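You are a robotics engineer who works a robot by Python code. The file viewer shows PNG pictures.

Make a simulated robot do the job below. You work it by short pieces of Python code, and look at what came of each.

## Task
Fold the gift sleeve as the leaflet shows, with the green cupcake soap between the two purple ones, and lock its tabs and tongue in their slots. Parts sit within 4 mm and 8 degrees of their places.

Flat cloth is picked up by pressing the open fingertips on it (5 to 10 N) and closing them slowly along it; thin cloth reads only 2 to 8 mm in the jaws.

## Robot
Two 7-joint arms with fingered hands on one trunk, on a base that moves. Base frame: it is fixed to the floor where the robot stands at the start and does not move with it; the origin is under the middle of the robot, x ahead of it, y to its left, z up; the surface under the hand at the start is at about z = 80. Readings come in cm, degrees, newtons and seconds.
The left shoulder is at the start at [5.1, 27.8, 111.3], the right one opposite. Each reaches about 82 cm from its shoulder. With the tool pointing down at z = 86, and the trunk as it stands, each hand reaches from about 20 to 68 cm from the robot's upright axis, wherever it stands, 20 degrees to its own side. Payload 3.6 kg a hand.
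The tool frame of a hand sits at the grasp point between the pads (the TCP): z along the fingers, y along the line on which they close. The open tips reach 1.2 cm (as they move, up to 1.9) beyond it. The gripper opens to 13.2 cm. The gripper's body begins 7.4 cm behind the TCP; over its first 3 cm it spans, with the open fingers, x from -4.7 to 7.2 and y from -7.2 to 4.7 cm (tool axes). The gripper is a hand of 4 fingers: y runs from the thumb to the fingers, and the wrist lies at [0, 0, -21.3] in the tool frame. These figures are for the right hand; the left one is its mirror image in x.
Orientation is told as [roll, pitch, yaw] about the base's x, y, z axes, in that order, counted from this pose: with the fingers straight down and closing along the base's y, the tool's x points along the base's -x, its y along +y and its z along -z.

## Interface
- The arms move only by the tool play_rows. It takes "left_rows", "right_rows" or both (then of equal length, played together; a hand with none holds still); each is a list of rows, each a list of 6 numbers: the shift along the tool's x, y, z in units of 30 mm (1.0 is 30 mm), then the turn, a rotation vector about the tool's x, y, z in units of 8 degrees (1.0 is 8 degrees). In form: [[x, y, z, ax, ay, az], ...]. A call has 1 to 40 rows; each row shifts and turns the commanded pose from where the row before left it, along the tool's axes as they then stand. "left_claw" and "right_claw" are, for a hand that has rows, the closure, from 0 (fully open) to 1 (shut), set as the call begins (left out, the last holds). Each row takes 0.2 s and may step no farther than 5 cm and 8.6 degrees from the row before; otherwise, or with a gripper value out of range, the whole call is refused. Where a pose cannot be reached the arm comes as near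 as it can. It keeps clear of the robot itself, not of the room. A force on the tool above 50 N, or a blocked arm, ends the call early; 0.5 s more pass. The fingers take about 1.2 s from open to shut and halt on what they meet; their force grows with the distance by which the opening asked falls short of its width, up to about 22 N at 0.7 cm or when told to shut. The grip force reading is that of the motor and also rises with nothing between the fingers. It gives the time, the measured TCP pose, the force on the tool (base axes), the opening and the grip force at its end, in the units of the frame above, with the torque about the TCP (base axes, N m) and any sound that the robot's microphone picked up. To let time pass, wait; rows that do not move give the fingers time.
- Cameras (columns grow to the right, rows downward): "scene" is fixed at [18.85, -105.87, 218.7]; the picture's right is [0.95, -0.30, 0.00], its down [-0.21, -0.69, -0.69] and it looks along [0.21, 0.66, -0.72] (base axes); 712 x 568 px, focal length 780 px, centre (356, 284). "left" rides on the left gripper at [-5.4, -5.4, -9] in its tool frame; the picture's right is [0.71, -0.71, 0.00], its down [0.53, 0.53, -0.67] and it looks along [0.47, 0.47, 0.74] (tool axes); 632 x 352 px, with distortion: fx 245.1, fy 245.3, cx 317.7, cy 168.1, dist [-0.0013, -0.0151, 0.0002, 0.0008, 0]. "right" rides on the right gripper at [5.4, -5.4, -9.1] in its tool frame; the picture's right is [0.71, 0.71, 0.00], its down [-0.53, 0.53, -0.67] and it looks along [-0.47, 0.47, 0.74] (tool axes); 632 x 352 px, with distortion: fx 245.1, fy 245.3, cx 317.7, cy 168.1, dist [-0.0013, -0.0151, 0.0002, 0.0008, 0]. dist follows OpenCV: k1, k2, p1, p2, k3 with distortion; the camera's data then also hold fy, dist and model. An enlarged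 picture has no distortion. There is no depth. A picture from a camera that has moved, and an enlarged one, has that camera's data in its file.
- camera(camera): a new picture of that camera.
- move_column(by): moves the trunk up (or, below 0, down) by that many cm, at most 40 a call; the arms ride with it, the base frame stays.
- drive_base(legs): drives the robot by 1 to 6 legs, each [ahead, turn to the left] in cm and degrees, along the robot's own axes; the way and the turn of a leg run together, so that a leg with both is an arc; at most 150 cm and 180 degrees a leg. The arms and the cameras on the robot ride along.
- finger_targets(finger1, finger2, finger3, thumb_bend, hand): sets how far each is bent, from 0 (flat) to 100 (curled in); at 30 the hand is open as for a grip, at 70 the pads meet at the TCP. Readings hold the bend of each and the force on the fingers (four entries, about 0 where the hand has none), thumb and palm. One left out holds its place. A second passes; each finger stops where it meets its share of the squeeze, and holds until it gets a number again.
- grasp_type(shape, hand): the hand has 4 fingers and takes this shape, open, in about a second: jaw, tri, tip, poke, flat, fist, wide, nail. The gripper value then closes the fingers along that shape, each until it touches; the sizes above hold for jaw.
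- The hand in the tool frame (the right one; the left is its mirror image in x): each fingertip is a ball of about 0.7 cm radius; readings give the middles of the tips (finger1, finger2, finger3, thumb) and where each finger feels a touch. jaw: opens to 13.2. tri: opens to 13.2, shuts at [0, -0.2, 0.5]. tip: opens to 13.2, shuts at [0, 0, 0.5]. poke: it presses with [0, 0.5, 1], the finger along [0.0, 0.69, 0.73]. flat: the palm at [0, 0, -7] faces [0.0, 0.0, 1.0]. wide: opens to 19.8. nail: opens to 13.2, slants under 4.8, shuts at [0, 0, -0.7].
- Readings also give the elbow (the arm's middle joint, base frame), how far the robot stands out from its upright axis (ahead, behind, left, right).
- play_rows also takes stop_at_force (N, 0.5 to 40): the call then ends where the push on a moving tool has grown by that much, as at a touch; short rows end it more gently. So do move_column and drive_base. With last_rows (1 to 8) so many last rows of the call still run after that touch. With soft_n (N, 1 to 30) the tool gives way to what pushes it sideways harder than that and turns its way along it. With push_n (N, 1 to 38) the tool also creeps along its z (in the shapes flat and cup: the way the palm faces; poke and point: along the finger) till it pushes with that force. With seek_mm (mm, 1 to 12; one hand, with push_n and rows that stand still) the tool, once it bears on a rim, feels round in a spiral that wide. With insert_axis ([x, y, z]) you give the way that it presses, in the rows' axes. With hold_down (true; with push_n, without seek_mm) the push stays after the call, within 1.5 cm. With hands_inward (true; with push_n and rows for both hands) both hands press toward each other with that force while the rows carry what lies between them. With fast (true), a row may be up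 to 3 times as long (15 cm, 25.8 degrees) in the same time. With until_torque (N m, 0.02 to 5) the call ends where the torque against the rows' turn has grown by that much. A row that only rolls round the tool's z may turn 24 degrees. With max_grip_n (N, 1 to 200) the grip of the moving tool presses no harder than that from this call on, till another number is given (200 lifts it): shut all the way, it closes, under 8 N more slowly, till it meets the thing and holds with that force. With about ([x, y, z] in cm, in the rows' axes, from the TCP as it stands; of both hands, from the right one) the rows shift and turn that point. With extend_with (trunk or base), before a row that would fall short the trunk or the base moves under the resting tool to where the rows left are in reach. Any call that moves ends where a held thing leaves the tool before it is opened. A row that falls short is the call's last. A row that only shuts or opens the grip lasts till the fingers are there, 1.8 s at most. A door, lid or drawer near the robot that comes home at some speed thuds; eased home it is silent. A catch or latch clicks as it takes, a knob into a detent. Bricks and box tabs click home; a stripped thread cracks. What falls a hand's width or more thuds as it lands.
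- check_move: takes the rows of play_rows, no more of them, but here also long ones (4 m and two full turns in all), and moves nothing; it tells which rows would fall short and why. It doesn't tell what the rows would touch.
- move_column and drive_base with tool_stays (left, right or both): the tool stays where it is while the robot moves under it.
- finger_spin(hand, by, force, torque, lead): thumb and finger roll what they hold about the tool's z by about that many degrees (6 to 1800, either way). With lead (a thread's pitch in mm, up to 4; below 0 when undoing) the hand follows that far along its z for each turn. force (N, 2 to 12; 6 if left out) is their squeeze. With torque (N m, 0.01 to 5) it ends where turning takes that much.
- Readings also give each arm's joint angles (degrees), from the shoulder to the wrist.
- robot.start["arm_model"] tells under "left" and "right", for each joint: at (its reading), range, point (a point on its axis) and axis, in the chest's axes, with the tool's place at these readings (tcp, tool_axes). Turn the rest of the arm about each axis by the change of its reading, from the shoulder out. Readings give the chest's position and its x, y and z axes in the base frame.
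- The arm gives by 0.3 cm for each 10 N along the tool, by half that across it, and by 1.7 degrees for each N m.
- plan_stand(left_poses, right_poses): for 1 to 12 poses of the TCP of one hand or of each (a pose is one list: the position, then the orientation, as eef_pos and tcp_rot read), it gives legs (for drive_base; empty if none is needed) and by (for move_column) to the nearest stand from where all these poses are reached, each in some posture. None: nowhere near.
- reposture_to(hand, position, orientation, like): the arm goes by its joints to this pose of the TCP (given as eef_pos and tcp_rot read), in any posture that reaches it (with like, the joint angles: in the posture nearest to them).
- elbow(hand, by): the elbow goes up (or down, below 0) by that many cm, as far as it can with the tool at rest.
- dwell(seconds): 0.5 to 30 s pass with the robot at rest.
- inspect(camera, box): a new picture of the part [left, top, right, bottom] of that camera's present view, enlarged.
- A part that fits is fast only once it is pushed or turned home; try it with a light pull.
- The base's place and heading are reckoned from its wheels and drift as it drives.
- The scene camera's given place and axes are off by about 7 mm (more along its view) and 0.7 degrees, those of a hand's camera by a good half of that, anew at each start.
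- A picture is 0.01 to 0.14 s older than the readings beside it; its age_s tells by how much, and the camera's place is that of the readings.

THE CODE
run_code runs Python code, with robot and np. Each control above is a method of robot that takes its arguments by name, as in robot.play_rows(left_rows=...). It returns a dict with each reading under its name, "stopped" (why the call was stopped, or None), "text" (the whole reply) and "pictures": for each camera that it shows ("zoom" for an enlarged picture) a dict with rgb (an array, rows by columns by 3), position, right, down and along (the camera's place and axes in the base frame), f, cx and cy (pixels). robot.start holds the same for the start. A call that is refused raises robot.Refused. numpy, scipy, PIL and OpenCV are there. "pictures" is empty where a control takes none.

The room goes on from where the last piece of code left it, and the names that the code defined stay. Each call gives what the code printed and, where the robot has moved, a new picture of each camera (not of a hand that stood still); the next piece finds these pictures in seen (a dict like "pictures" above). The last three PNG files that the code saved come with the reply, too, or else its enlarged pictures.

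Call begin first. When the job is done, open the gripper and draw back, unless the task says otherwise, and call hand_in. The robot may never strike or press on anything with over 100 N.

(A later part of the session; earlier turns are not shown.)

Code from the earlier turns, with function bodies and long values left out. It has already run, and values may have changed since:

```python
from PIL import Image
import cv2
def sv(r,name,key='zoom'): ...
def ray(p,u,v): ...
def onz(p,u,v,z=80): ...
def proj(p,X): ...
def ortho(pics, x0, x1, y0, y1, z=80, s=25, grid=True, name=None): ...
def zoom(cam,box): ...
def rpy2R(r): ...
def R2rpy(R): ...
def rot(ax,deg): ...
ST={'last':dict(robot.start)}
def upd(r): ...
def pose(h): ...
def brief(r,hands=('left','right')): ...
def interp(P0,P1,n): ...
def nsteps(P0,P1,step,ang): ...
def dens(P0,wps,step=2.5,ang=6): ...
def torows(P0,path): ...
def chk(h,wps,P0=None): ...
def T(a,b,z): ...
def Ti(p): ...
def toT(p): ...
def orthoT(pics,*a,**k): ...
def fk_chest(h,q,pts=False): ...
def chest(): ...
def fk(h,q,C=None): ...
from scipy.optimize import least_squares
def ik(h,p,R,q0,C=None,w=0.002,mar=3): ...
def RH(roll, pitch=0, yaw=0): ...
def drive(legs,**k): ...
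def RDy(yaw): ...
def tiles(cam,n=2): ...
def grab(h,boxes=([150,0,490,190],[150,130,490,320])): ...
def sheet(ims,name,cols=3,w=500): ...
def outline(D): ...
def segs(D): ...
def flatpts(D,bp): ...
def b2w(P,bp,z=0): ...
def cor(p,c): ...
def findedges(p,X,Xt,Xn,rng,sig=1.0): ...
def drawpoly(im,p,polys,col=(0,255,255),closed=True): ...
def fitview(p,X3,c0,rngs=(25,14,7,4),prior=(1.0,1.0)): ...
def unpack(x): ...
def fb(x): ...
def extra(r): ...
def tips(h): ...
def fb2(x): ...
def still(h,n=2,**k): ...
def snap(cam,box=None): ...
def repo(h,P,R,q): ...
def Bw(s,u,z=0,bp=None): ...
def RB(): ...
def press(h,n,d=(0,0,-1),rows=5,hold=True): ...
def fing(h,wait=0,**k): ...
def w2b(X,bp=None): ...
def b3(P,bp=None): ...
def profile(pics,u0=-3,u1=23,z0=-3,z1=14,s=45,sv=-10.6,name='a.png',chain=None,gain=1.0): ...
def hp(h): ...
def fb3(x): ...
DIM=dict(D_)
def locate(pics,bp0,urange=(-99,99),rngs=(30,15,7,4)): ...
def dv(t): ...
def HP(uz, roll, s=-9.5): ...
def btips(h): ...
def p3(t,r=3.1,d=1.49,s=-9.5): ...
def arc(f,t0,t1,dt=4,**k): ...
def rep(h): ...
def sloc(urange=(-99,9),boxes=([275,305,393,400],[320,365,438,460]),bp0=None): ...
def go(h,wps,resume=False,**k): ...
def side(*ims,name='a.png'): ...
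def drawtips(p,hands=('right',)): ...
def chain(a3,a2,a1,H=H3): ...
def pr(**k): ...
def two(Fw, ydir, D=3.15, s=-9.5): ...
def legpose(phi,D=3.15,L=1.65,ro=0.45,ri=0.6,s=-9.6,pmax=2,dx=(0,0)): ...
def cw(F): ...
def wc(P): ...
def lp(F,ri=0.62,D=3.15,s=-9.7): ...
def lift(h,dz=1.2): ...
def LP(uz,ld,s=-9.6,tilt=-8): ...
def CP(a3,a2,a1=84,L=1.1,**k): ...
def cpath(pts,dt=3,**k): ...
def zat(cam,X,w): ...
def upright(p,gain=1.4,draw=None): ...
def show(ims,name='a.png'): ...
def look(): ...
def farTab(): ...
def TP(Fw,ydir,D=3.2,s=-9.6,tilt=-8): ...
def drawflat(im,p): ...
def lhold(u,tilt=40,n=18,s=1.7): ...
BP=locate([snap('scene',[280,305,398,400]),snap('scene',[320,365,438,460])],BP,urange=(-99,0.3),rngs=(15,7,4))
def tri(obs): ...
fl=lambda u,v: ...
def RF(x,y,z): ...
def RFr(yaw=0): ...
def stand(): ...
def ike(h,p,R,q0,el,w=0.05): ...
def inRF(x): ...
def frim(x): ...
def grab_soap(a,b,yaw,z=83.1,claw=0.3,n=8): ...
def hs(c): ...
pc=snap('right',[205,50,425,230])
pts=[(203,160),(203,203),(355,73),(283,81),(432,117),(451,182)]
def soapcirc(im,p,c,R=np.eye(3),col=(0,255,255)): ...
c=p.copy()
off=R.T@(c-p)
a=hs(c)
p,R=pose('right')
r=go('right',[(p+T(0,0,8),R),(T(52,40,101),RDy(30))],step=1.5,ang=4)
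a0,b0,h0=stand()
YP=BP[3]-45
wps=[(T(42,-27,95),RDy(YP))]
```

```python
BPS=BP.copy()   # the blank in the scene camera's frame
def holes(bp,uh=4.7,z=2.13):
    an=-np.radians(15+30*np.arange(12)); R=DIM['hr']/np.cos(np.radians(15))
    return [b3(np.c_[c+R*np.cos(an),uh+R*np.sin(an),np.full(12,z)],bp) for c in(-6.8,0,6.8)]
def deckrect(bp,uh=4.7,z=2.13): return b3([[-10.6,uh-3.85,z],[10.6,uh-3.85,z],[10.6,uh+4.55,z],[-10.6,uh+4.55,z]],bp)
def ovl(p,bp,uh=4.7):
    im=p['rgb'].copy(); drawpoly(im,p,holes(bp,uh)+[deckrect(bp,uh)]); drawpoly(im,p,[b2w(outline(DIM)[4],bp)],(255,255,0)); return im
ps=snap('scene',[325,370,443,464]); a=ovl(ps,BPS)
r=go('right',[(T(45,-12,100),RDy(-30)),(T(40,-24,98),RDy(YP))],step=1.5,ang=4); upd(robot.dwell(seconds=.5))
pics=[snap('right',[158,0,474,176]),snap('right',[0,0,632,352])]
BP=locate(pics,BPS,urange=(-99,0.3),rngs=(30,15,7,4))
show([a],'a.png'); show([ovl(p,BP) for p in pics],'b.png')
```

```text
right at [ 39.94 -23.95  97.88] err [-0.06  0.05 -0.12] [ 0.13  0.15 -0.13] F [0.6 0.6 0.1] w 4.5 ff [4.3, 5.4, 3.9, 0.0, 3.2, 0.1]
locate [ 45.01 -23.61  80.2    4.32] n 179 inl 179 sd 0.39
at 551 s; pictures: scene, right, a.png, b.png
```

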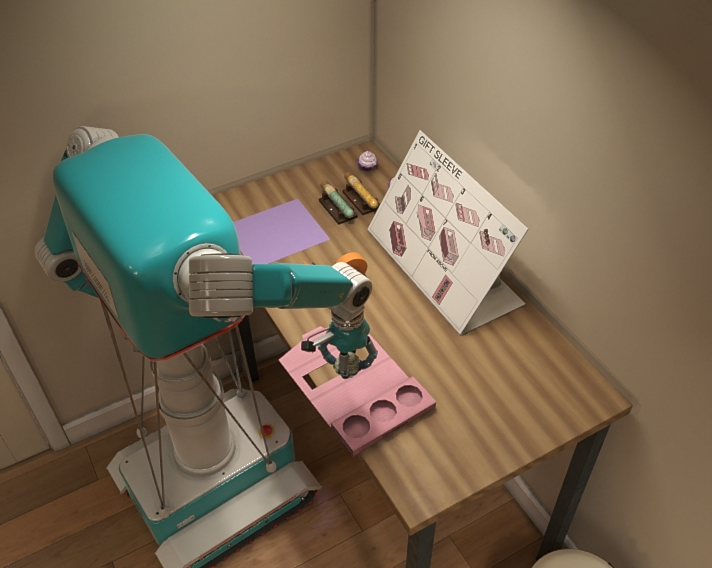

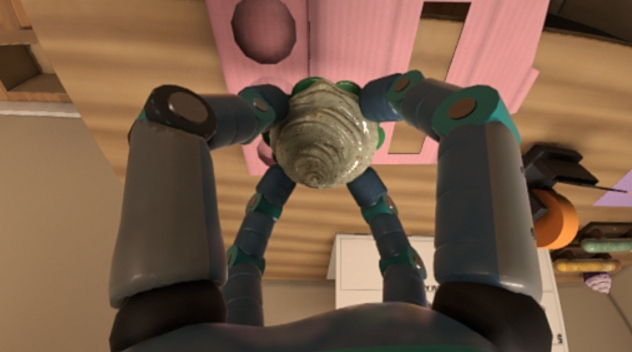

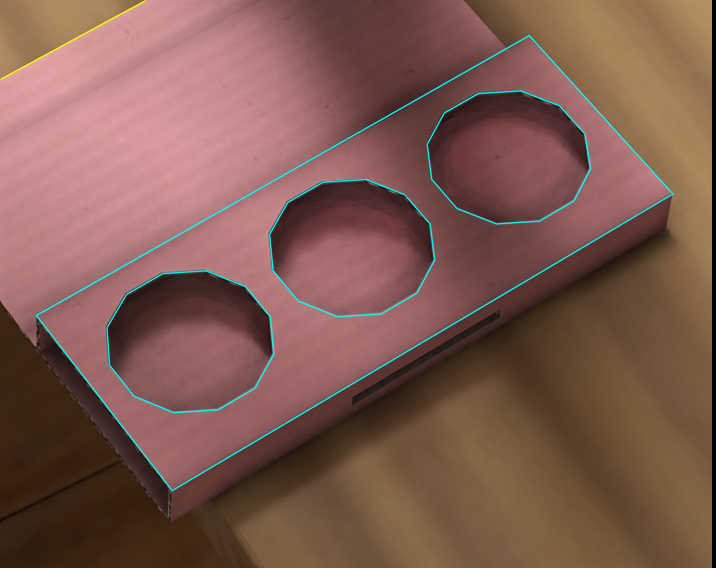

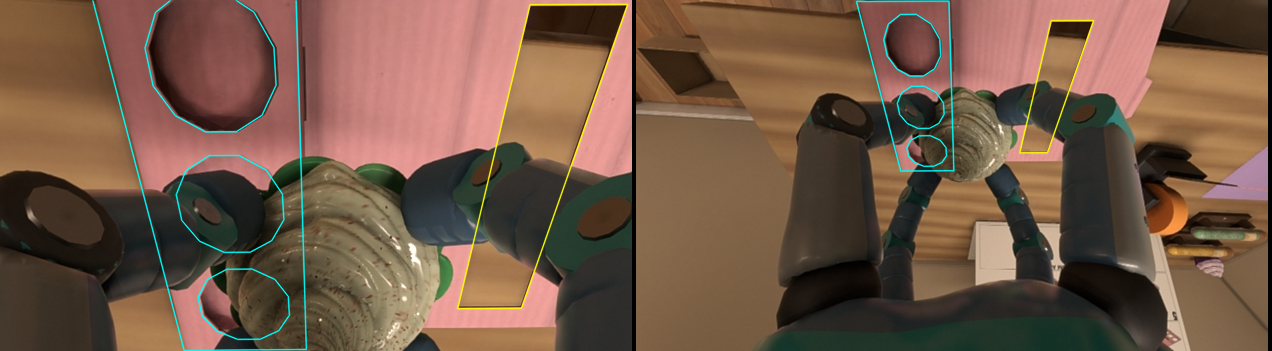

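```python
def inhand():
    r=still('right',2); t=np.array(r['right_fingertips']); c=np.array([(t[0,0]+t[2,0])/2,(t[1,1]+t[3,1])/2,0]); print('in hand',c,t.tolist()); return c
def over(sh,z,c):
    R=RDy(BP[3]-45); return (b3([sh,4.7,z])-R@c,R)
c=inhand()
r=go('right',[over(0,9,c),over(0,6.6,c)],step=1.2,stop_at_force=2.5); upd(robot.dwell(seconds=.5))
p,R=pose('right'); pc=snap('right',[190,20,440,220]); im=ovl(pc,BP); soapcirc(im,pc,p+R@(c+[0,0,3.7]),col=(255,255,255))
show([im,zat('scene',b3([0,4.7,4]),100)['rgb']])
```

```text
right at [ 40.02 -24.14  98.  ] F [ 0.1  0.6 -0.9] Tq [ 0.01 -0.01  0.01] w 4.5 ff [4.3, 5.3, 3.8, 0.0, 3.2, 0.1]
in hand [0.19 0.06 0.  ] [[3.13, 0.02, 0.5], [0.02, 2.9, 0.53], [-2.74, -0.01, 0.58], [-0.05, -2.78, 0.51]]
right at [ 45.63 -28.39  86.79] err [ 0.16  0.08 -0.01] [ 0.02 -0.28 -0.02] F [ 0.5 -0.3 -1. ] w 4.5 ff [4.5, 5.2, 3.9, 0.0, 3.4, 0.0]
at 559 s; pictures: scene, right, a.png
```

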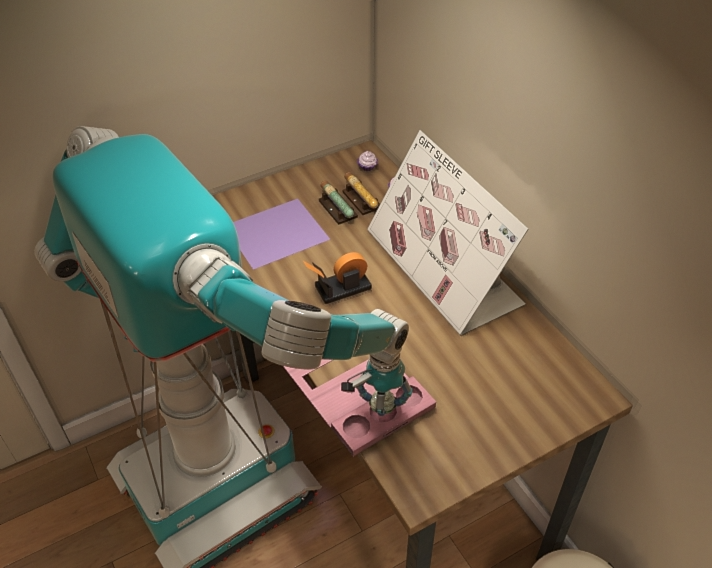

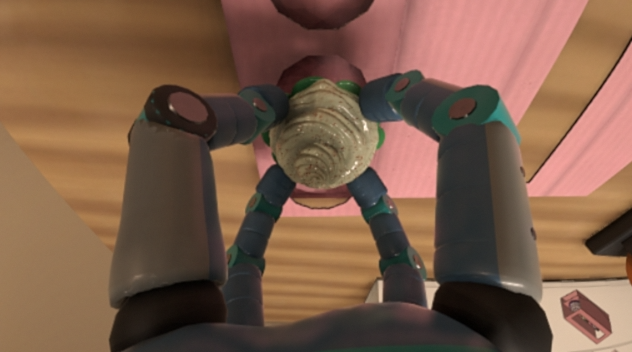

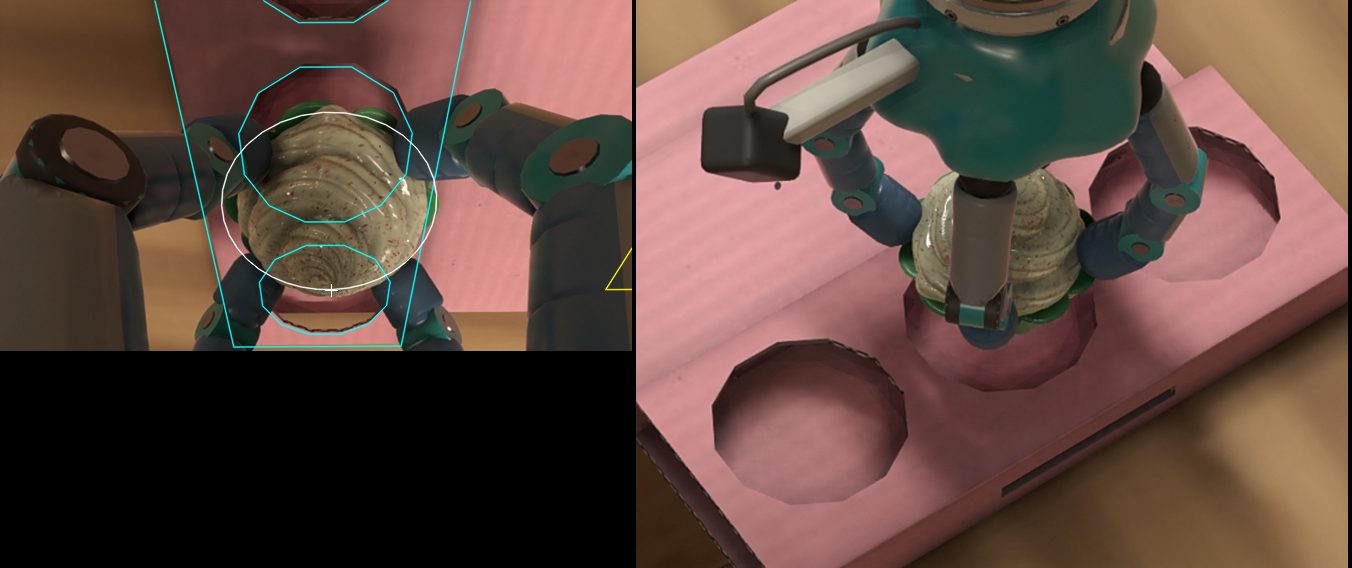

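```python
r=go('right',[over(0,3.6,c)],step=0.2,stop_at_force=2.5,cmd=True); r=still('right',3); print(w2b(pose('right')[0]),r['right_fingertips'])
p,R=pose('right'); pc=snap('right',[190,20,440,220]); im=ovl(pc,BP); soapcirc(im,pc,b3([0,4.7,0]),col=(255,255,255))
show([im,zat('scene',b3([0,4.7,3]),100)['rgb']])
```

```text
STOPPED: stopped in row 15 (right hand): the force on the tool changed by as much as was asked; the commanded pose now lies on the row's line, as far along as the tool got
right p [50.64, -17.81, 83.98] rot [0.2, -0.3, -28.3] F [0.4, -0.7, 2.1] w 4.5 ff [5.5, 5.6, 4.5, 0.0, 3.5, 0.0]
  > right joints allow a turn about the tool's z of: [190.0, -150.0]
  > stopped in row 15 (right hand): the force on the tool changed by as much as was asked; the commanded pose now lies on the row's line, as far along as the tool got
right at [ 45.63 -28.27  83.98] err [0.16 0.2  0.18] [-0.04 -0.36 -0.02] F [ 0.2 -0.8  2.1] w 4.5 ff [5.5, 5.6, 4.5, 0.0, 3.5, 0.0]
  > stopped in row 15 (right hand): the force on the tool changed by as much as was asked; the commanded pose now lies on the row's line, as far along as the tool got
right at [ 45.6  -28.31  83.98] F [-0.2  1.5  2.2] Tq [ 0.    0.   -0.02] w 4.5 ff [5.6, 5.8, 4.6, 0.0, 3.4, 0.0]
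[0.24 4.74 3.78] [[3.13, 0.02, 0.5], [0.02, 2.9, 0.53], [-2.74, -0.01, 0.58], [-0.05, -2.78, 0.51]]
at 563 s; pictures: scene, right, a.png
```

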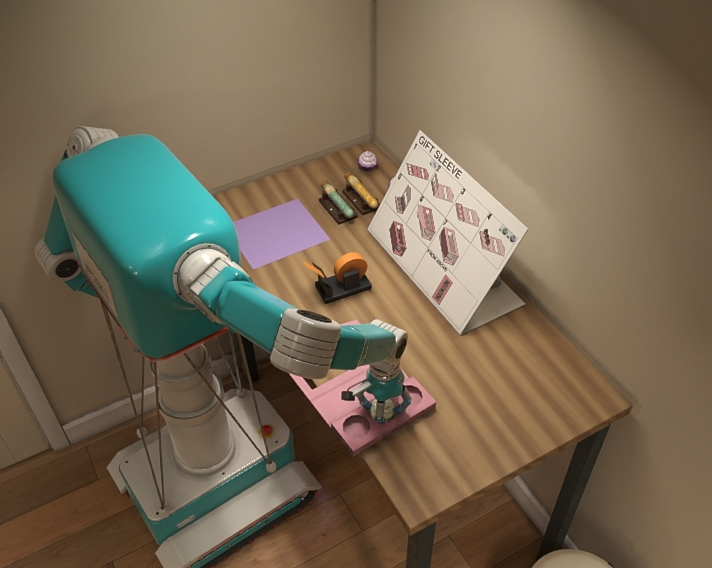

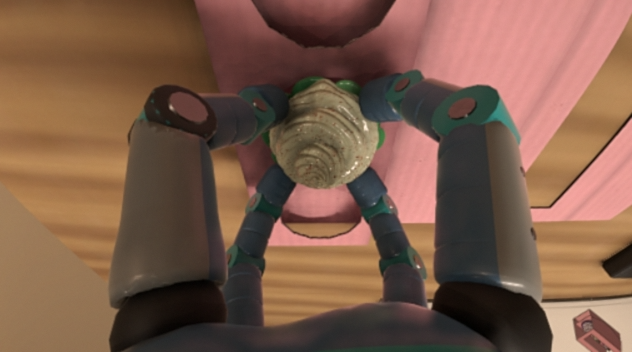

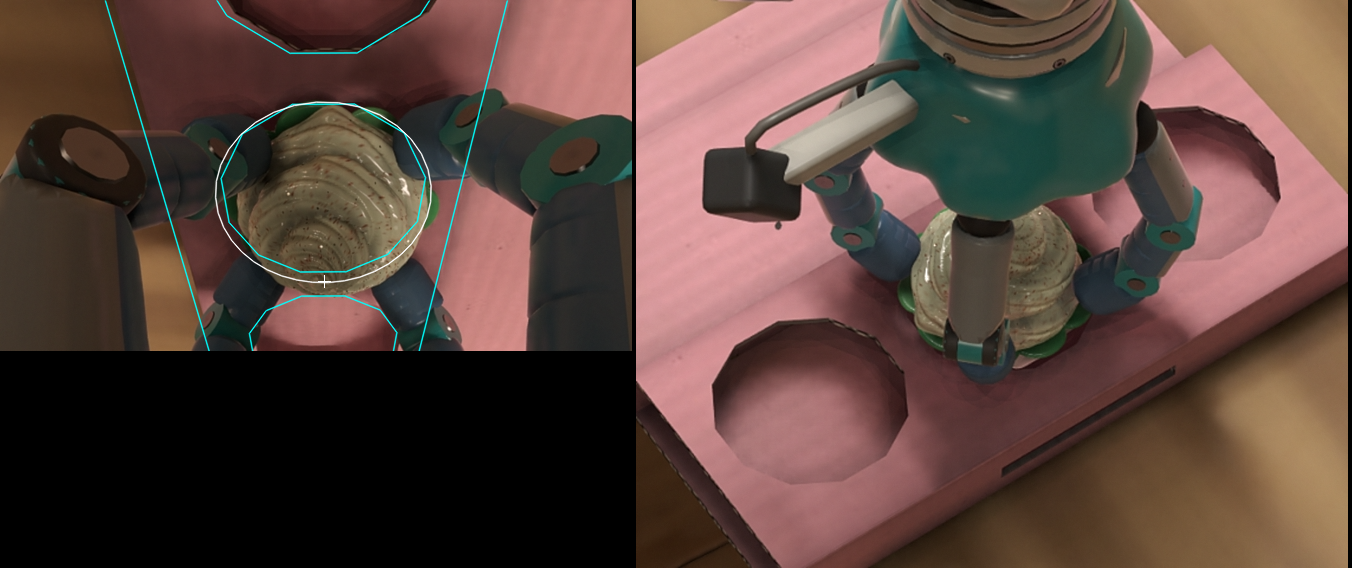

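```python
def release():
    r=still('right',8,right_claw=0.42); print(r['right_fingertips'])
    p,R=pose('right'); r=go('right',[(p+T(0,0,5),R)],step=0.8,resume=True,quiet=True); r=go('right',[(T(40,-24,98),R)],step=2,quiet=True); upd(robot.dwell(seconds=.5))
def checktray(n=(0,)):
    global BP
    pics=[snap('right',[158,0,474,176]),snap('right',[0,0,632,352])]
    BP=locate(pics,BP,urange=(-99,0.3),rngs=(15,7,4))
    pc=zat('right',b3([0,4.7,3]),230); im=pc['rgb'].copy()
    for s_ in n: soapcirc(im,pc,b3([s_,4.7,0]),col=(255,255,255))
    show([im,snap('scene',[325,370,443,464])['rgb']])
release(); checktray()
```

```text
right at [ 45.58 -28.3   83.88] F [-0.1  0.3 -0.2] Tq [ 0.03 -0.03  0.  ] w 7.58 ff [0.1, 0.0, 0.1, 0.0, 0.1, 0.1]
[[4.53, -0.05, 0.47], [0.03, 4.37, 0.6], [-4.5, -0.04, 0.53], [0.04, -4.48, 0.52]]
locate [ 45.07 -23.65  80.2    4.45] n 212 inl 211 sd 0.31
at 570 s; pictures: scene, right, a.png
```

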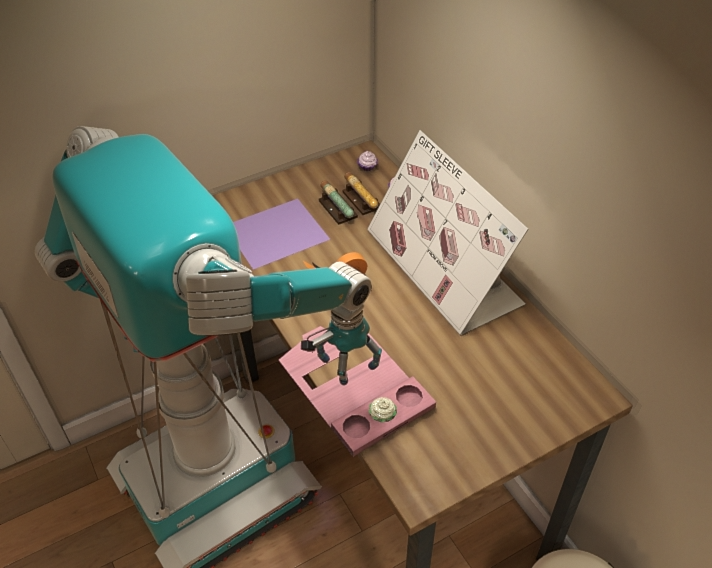

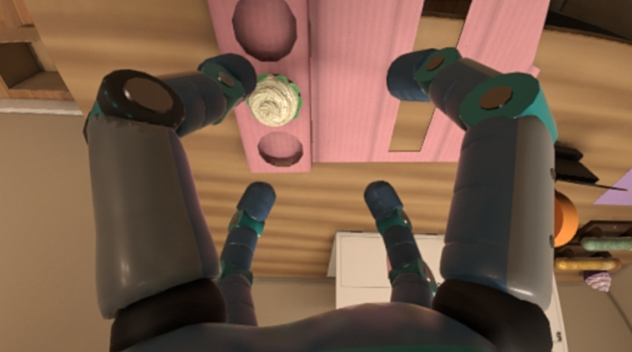

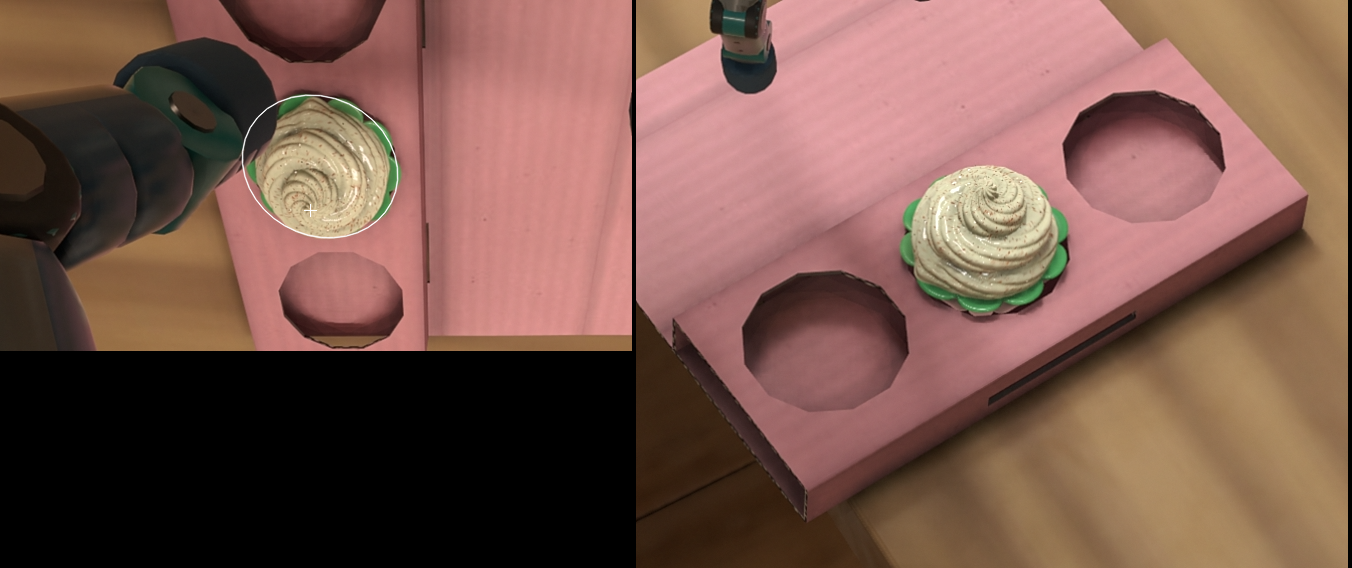

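```python
r=go('right',[(T(52,-2,104),RDy(-30))],quiet=True)
a0,b0,h0=stand(); drive([[0,68-h0]]); print(stand(),Ti(pose('right')[0]),Ti(ST['last']['right_elbow']),ST['last']['right_joint angles'])
def leafd(P):
    # distance of table-frame points to the leaflet's stand (prism)
    P=np.atleast_2d(P); tri_=np.array([[72.6,80],[87.5,107],[92,80]]); out=[]
    for p in P:
        d=min(np.linalg.norm(p[[0,2]]-(A+(B-A)*np.clip((p[[0,2]]-A)@(B-A)/((B-A)@(B-A)),0,1))) for A,B in zip(tri_,np.roll(tri_,-1,0)))
        if cv2.pointPolygonTest(tri_.astype(np.float32),(float(p[0]),float(p[2])),False)>0: d=0
        out.append(np.hypot(d,max(0,p[1]-23.8,-17.3-p[1])))
    return np.array(out)
def armclear(h,q):
    P=Ti(fk(h,q)[2]); pts=np.vstack([np.linspace(P[1],P[3],8),np.linspace(P[3],P[5],10)]); return leafd(pts).min().round(1),P[3]
print(armclear('right',ST['last']['right_joint angles']))
for P in (T(85.3,47.5,83.6),T(86,33.5,83.6)):
    for ez in (105,115,125):
        q,e=ike('right',P,RDy(20),np.array(ST['last']['right_joint angles']),T(66,22,ez)); print(q.round(),round(e,2),armclear('right',q))
```

```text
None [13.54, 22.61, 79.2] [40.1, 26.0, 37.9, 58.6]
(np.float64(18.079308395891932), np.float64(19.1750438832935), 66.8) [ 54.96  40.35 104.04] [ 75.46  21.23 118.1 ] [75.6, 72.0, -45.4, 128.4, 107.7, -103.5, 22.2]
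(np.float64(16.4), array([ 75.26,  21.12, 117.92]))
[  44.   50.  -15.   63.   52. -102.  -42.] 0.01 (np.float64(9.1), array([ 72.3 ,  21.96, 100.87]))
[  83.   68. -107.   64.  114.  -63.  -38.] 0.01 (np.float64(13.4), array([ 74.61,  23.44, 116.9 ]))
[  99.   60. -144.   63.  145.  -51.  -50.] 0.02 (np.float64(17.5), array([ 71.83,  27.82, 121.34]))
[  17.   52.   11.   88.   50. -112.  -47.] 0.04 (np.float64(3.6), array([71.5 , 10.18, 95.86]))
[ 104.   85. -144.   88.  121.  -46.  -43.] 0.03 (np.float64(7.1), array([ 75.13,  14.72, 123.99]))
[ 104.   85. -144.   89.  121.  -46.  -43.] 0.03 (np.float64(7.1), array([ 75.12,  14.71, 124.  ]))
at 576 s; pictures: scene, right, left
```

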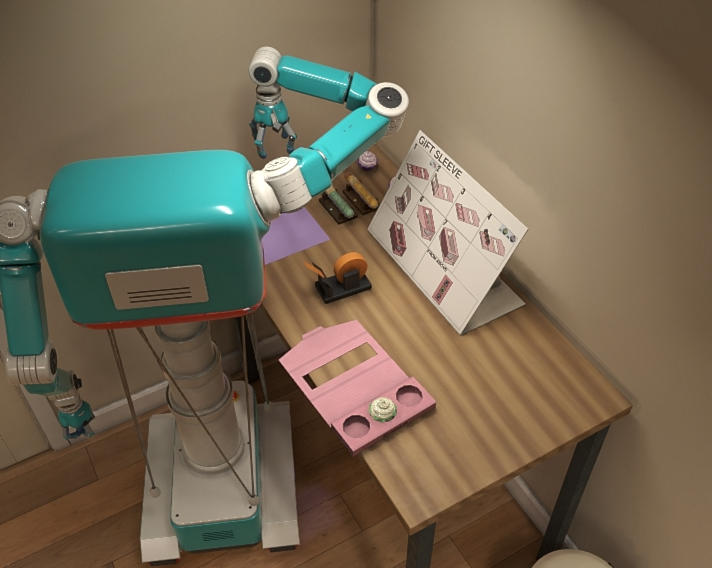

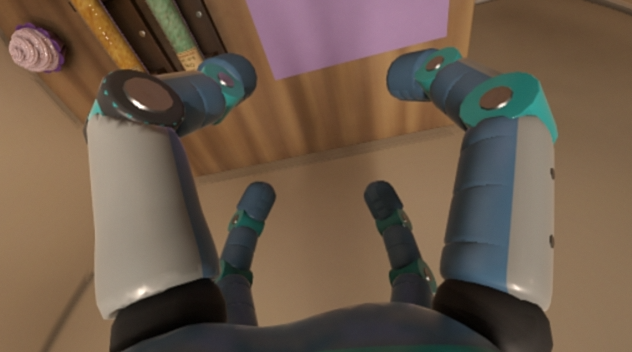

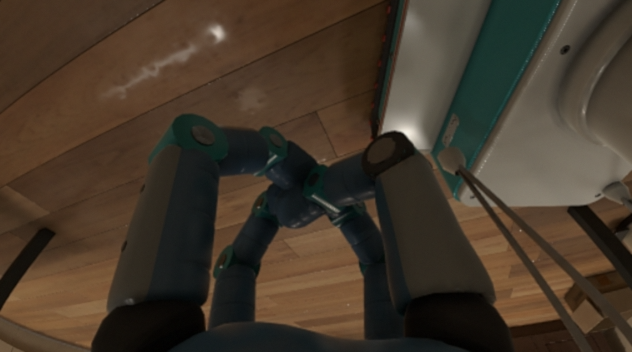

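```python
r=upd(robot.elbow(hand='right',by=12)); print(r['right_joint angles'],Ti(r['right_elbow'])); extra(r)
for P,yaw in ((T(68,44,103),0),(T(80,46,100),-30),(T(85,47,94),-45)):
    r=go('right',[(P,RDy(yaw))],claw=0.3,stop_at_force=4); print(r['right_joint angles'],armclear('right',r['right_joint angles']))
    if r['stopped'] or armclear('right',r['right_joint angles'])[0]<10: break
upd(robot.dwell(seconds=.5)); V1=zat('right',T(85.3,47,82.5),170); show([V1['rgb']])
```

```text
[116.1, 80.5, -96.3, 129.3, 115.0, -79.4, 12.9] [ 72.56  18.05 129.59]
right at [ 67.78  43.86 103.05] err [-0.22 -0.14  0.05] [0.2 0.  0.2] F [-0.4  0.2 -0.6] w 9.01 ff [0.0, 0.0, 0.0, 0.0, 0.0, 0.1]
[111.1, 85.2, -102.2, 109.2, 111.4, -81.5, 17.4] (np.float64(24.7), array([ 73.78,  15.5 , 127.55]))
right at [ 80.12  46.14 100.02] err [0.12 0.14 0.02] [-0.12  0.19  0.1 ] F [ 0.6  0.4 -0.4] w 9.01 ff [0.0, 0.0, 0.1, 0.0, 0.0, 0.1]
[103.5, 81.2, -106.1, 83.1, 112.6, -79.9, 23.4] (np.float64(20.8), array([ 74.29,  17.91, 125.48]))
right at [85.05 46.86 93.99] err [ 0.05 -0.14 -0.01] [-0.28  0.   -0.1 ] F [-0.4 -0.9 -0.5] w 9.01 ff [0.0, 0.0, 0.0, 0.0, 0.1, 0.1]
[96.0, 75.6, -109.3, 70.3, 115.1, -73.3, 28.5] (np.float64(17.4), array([ 74.47,  20.84, 122.73]))
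at 594 s; pictures: scene, right, a.png
```

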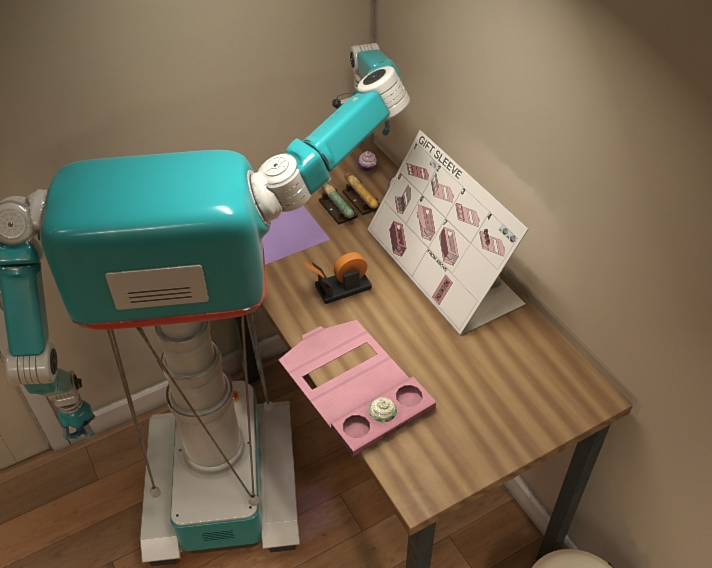

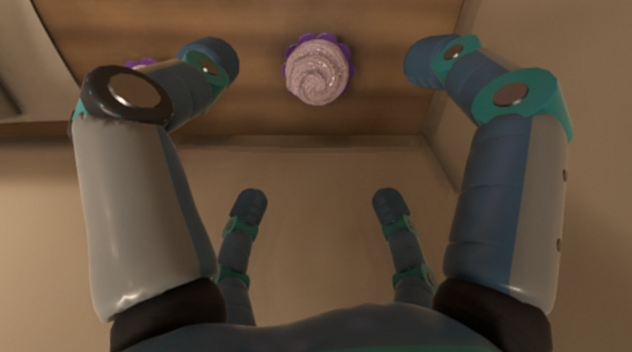

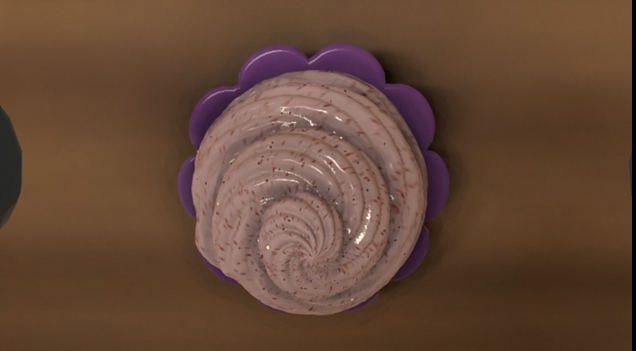

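```python
def fitrim(p,guess):
    im=p['rgb'].astype(float); m=((im[...,2]>1.55*im[...,1])&(im[...,2]>45)&(im[...,2]>0.85*im[...,0])).astype(np.uint8)
    m=cv2.morphologyEx(m,cv2.MORPH_OPEN,np.ones((3,3),np.uint8)); v,u=np.nonzero(m)
    d=np.array(p['along'])+np.outer((u+.5-p['cx'])/p['f'],p['right'])+np.outer((v+.5-p['cy'])/p['f'],p['down'])
    X=Ti(p['position']+d*((82.45-p['position'][2])/d[:,2])[:,None])[:,:2]; X=X[np.linalg.norm(X-guess,axis=1)<4.8]
    c,r_=cv2.minEnclosingCircle(X.astype(np.float32)); print('rim',np.array(c),round(r_,2),len(X)); return np.array(c)
c1=fitrim(V1,np.array([85.3,47]))
r=go('right',[(T(c1[0],c1[1],88.5),RDy(-20))],stop_at_force=3,step=1.2); print(armclear('right',r['right_joint angles'])); upd(robot.dwell(seconds=.5))
V2=zat('right',T(c1[0],c1[1],82.5),200); c1b=fitrim(V2,c1); im=V2['rgb'].copy(); soapcirc(im,V2,T(c1b[0],c1b[1],80)); show([im])
```

```text
rim [85.58 46.86] 3.0 8170
right at [85.51 46.82 88.54] err [-0.07 -0.04  0.04] [ 0.19 -0.07 -0.4 ] F [ 0.5  0.4 -0.3] w 9.01 ff [0.1, 0.0, 0.1, 0.0, 0.0, 0.0]
(np.float64(14.4), array([ 74.95,  21.55, 119.63]))
rim [82.37 47.36] 1.95 2313
at 597 s; pictures: scene, right, a.png
```

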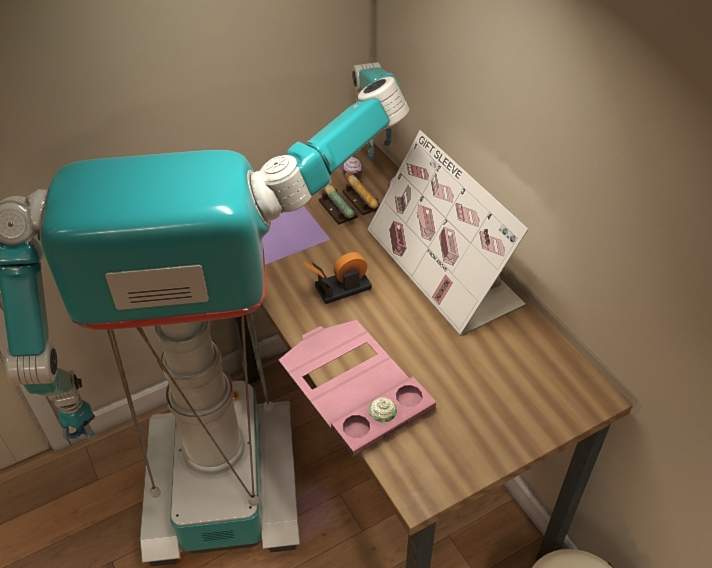

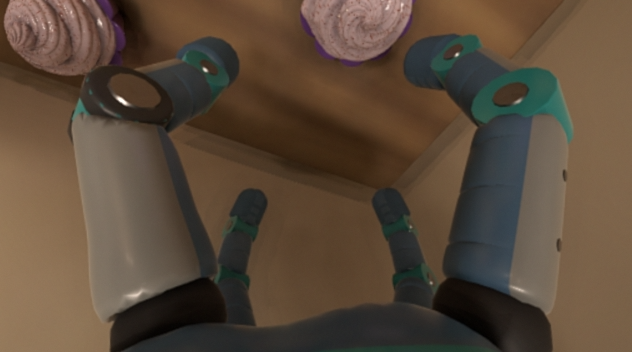

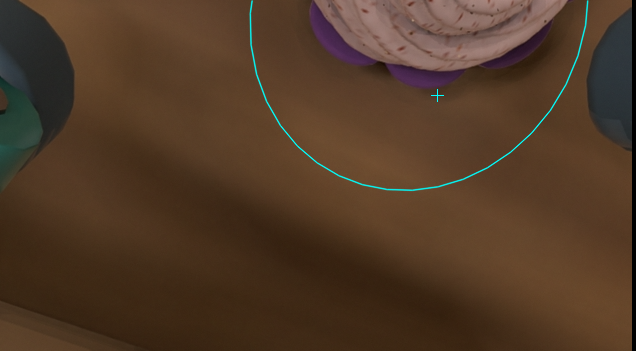

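```python
s1=snap('scene',[310,125,410,205])
r=go('right',[(T(85.5,46.8,92),RDy(-20)),(T(79,47,96),RDy(-30))],stop_at_force=3,step=1.5); upd(robot.dwell(seconds=2))
V2=snap('right',[158,0,474,176]); c1=fitrim(V2,np.array([80,47.5])); im=V2['rgb'].copy(); soapcirc(im,V2,T(c1[0],c1[1],80)); show([im,s1['rgb']])
```

```text
right at [79.1  47.1  95.92] err [ 0.1   0.1  -0.08] [-0.24 -0.21 -0.  ] F [ 0.  -0.3 -0.7] w 9.01 ff [0.0, 0.0, 0.0, 0.0, 0.0, 0.0]
rim [80.18 46.7 ] 2.91 1541
at 604 s; pictures: scene, right, a.png
```

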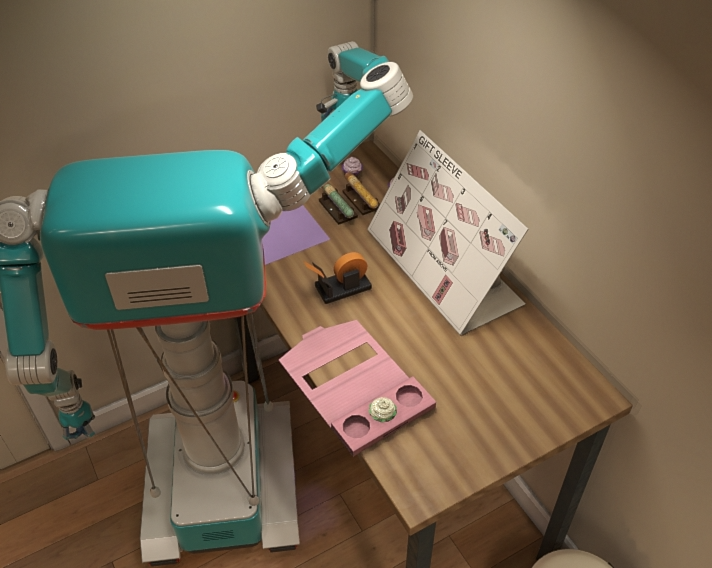

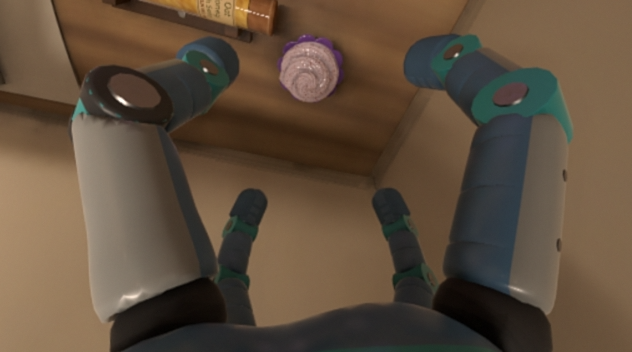

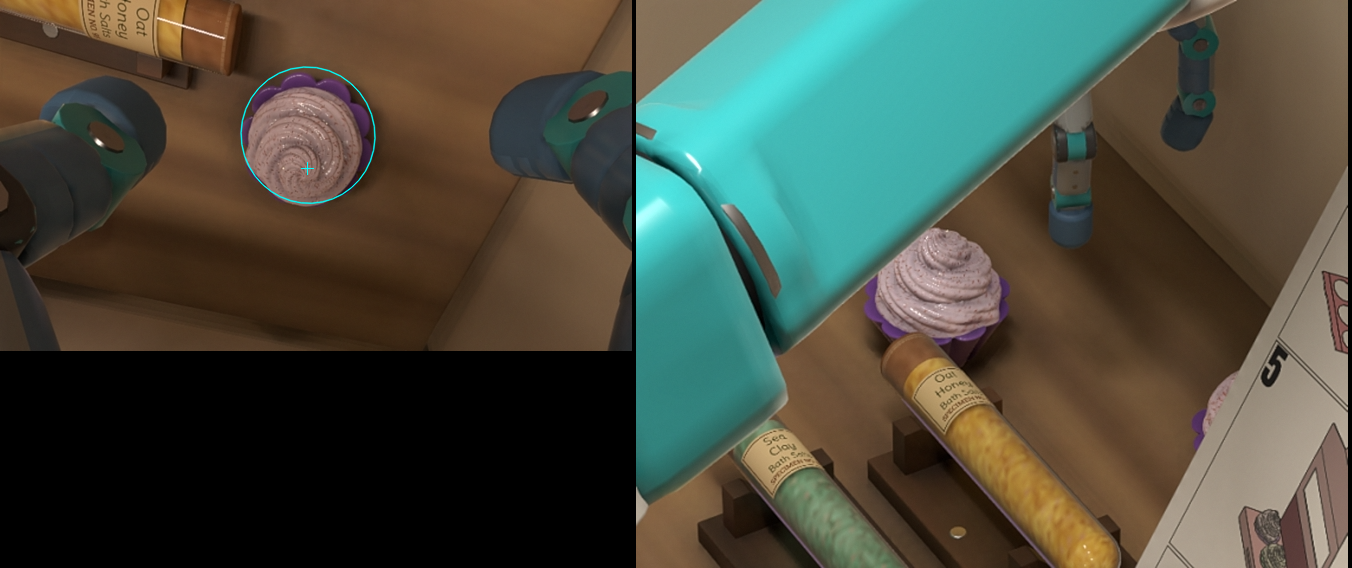

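```python
print('cork end far',Ti(tri([(V2,(232,74)),(s1,(927-636,339))])), Ti(onz(V2,232,74,83.3)))
print('post top far corner',Ti(tri([(V2,(163,79)),(s1,(1000-636,400))])))
print('rack corner',Ti(onz(V2,188,88,80.8)))
r=go('right',[(T(80.3,46.9,92),RDy(3))],stop_at_force=3,step=1.5,claw=0.42); upd(robot.dwell(seconds=1)); print(armclear('right',r['right_joint angles']))
V2=snap('right',[190,0,440,140]); c1=fitrim(V2,c1); im=V2['rgb'].copy(); soapcirc(im,V2,T(c1[0],c1[1],80))
for az in (3,93,183,273):
    q=c1+4.5*dv(az); an=np.radians(np.arange(0,360,20)); drawpoly(im,V2,[np.array([T(q[0]+.8*np.cos(t),q[1]+.8*np.sin(t),83.1) for t in an])],(255,255,0))
show([im])
```

```text
cork end far [77.97 43.14 84.36] [78.1  43.09 83.3 ]
post top far corner [79.46 40.24 82.65]
rack corner [79.86 41.02 80.8 ]
right at [80.23 46.93 92.03] err [-0.07  0.03  0.03] [-0.1  -0.01  0.1 ] F [-1.   0.3  0.1] w 7.61 ff [0.0, 0.1, 0.0, 0.0, 0.0, 0.0]
(np.float64(17.1), array([ 74.9 ,  19.74, 122.15]))
rim [80.32 46.53] 2.98 3919
at 607 s; pictures: scene, right, a.png
```

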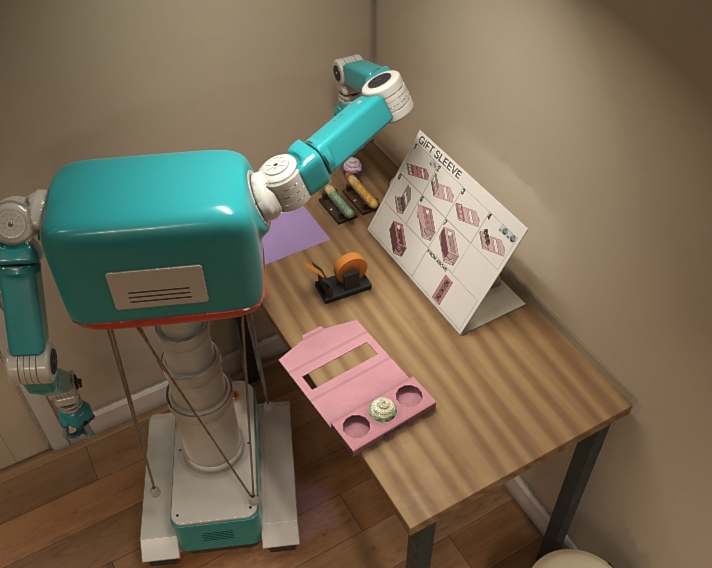

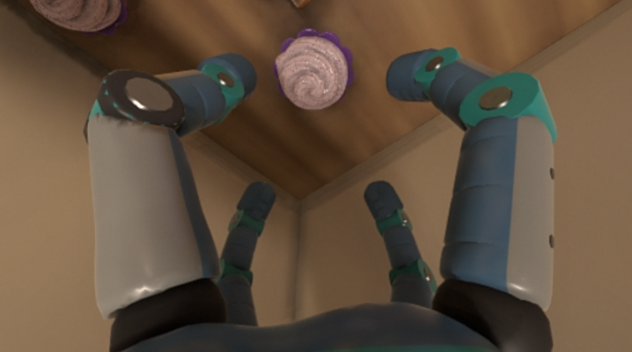

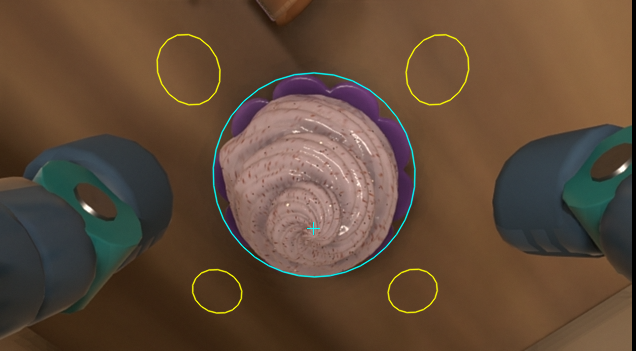

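```python
def pick(c1,yaw):
    r=go('right',[(T(c1[0],c1[1],87.5),RDy(yaw))],stop_at_force=3,step=0.8); upd(robot.dwell(seconds=1)); print(armclear('right',r['right_joint angles']))
    V=snap('right',[190,20,440,160]); c=fitrim(V,c1); im=V['rgb'].copy(); soapcirc(im,V,T(c[0],c[1],80))
    if r['stopped'] or np.linalg.norm(c-c1)>0.5: show([im]); return False
    c=(c+c1)/2
    r=go('right',[(T(c[0],c[1],83.65),RDy(yaw))],stop_at_force=3,step=0.5); print(armclear('right',r['right_joint angles']))
    if r['stopped']: show([im]); return False
    r=still('right',6,right_claw=0.52)
    r=still('right',12,right_claw=1.0,max_grip_n=5.5); print(r['right_fingertips'],r.get('right_touch'))
    p,R=pose('right'); r=go('right',[(p+T(0,0,3.5),R)],step=0.5); cc=inhand(); p,R=pose('right')
    show([im,hs(p+R@(cc+[0,0,3.7]))]); return True
ok=pick(np.array([80.3,46.6]),3)
```

```text
right at [80.3  46.56 87.42] err [ 0.   -0.04 -0.08] [-0.1  -0.01  0.1 ] F [-1.  -0.9  0. ] w 7.61 ff [0.1, 0.0, 0.0, 0.0, 0.0, 0.0]
(np.float64(15.3), array([ 75.13,  20.58, 120.41]))
rim [80.39 46.65] 2.98 5383
right at [80.55 46.75 83.64] err [ 0.2   0.13 -0.01] [-0.1  -0.01  0.1 ] F [-0.1 -0.3  0.4] w 7.61 ff [0.0, 0.0, 0.1, 0.0, 0.1, 0.0]
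(np.float64(14.0), array([ 75.18,  21.51, 118.43]))
right at [80.42 46.78 83.8 ] F [ 0.6  0.4 -0.4] Tq [ 0.01 -0.   -0.02] w 6.28 ff [0.1, 0.1, 0.0, 0.0, 0.0, 0.0]
right at [80.54 46.57 83.74] F [-0.1 -1.3  1.9] Tq [ 0.04 -0.01 -0.01] w 4.35 ff [5.8, 6.3, 4.8, 0.0, 5.8, 0.0]
[[2.98, 0.02, 0.48], [0.02, 2.87, 0.55], [-2.87, -0.01, 0.49], [0.01, -2.93, 0.5]] [[2.7, 0.21, 1.05], [-0.08, 2.67, 1.06], [-2.54, -0.1, 0.97], [0.12, -2.52, 0.68]]
right at [80.41 46.61 87.13] err [-0.12  0.04 -0.11] [ 0.   0.  -0.1] F [-0.9  0.2 -0.4] w 4.34 ff [5.8, 6.2, 4.8, 0.0, 5.8, 0.0]
right at [80.43 46.64 87.13] F [-0.5  1.  -1.5] Tq [0.02 0.02 0.  ] w 4.32 ff [5.9, 6.5, 4.8, 0.1, 6.0, 0.1]
in hand [ 0.05 -0.03  0.  ] [[2.98, 0.02, 0.48], [0.02, 2.87, 0.55], [-2.87, -0.01, 0.49], [0.01, -2.93, 0.5]]
at 620 s; pictures: scene, right, a.png
```

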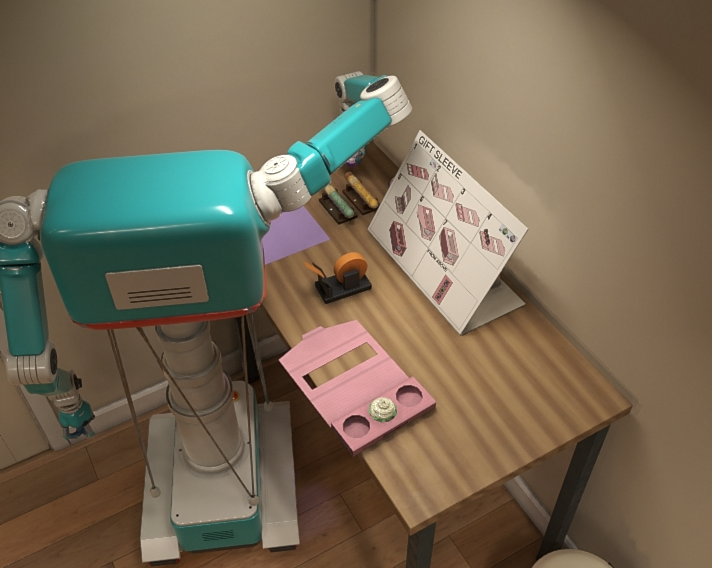

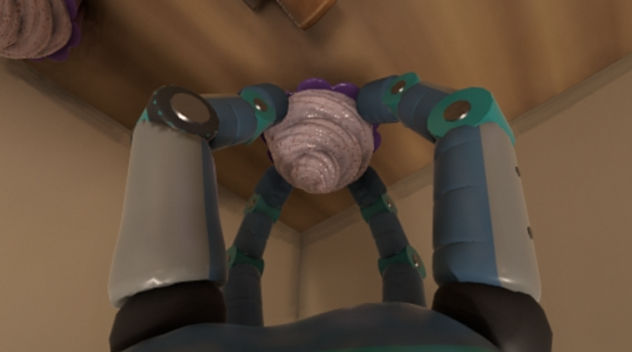

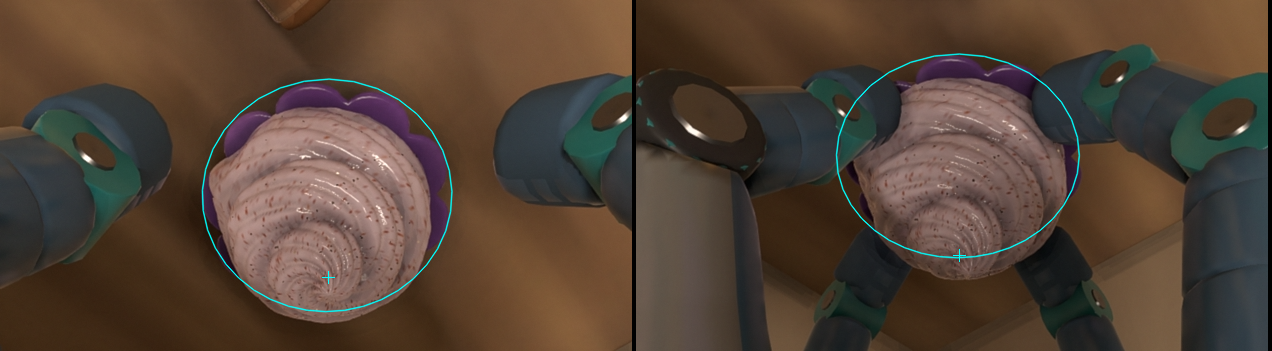

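```python
def totray(back):
    p,R=pose('right'); r=go('right',[(p+T(0,0,5),R),(T(76,45,101),RDy(5)),(T(56,42,102),RDy(25))],step=1.5,ang=4,stop_at_force=5)
    if r['stopped']: return
    drive([[-back,0]]); a0,b0,h0=stand(); print(stand()); drive([[0,8-h0]]); print(stand(),Ti(pose('right')[0]),ST['last']['right_finger forces'])
    chk('right',[(T(45,-12,100),RDy(-30)),(T(40,-24,98),RDy(YP)),(T(52.6,-27.6,84),RDy(YP)),(T(39,-28.7,84),RDy(YP))])
totray(5)
```

```text
right at [ 55.93  42.04 102.17] err [-0.07  0.04  0.17] [ 0.45 -0.01 -0.4 ] F [ 0.   0.  -1.1] w 4.35 ff [6.6, 6.4, 5.2, 0.1, 5.8, 0.0]
None [12.49, 17.48, 79.4] [41.0, 26.0, 37.9, 57.8]
(np.float64(15.952210275274021), np.float64(14.390187188964637), 67.0)
None [11.95, 20.1, 20.3] [41.1, 25.2, 37.8, 57.8]
(np.float64(15.987413802151275), np.float64(17.065025634870373), 7.9) [ 55.39  -3.5  101.94] [5.8, 6.5, 5.2, 0.0, 5.5, 0.1]
right hand would fall short: row 2, 3, 4 (row 2: joint 4, 6 at its end (1 is at the shoulder); short by 2.3 cm and 1.0 degrees; another posture of the arm reaches the last pose; with extend_with the robot looks for a place from which the rows are in reach)
right fingertips at the last pose, as now bent (base frame): [[41.6, -18.4, 83.5], [45.6, -17.2, 83.5], [46.7, -21.1, 83.5], [42.8, -22.3, 83.5]]
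at 640 s; pictures: scene, right, left
```

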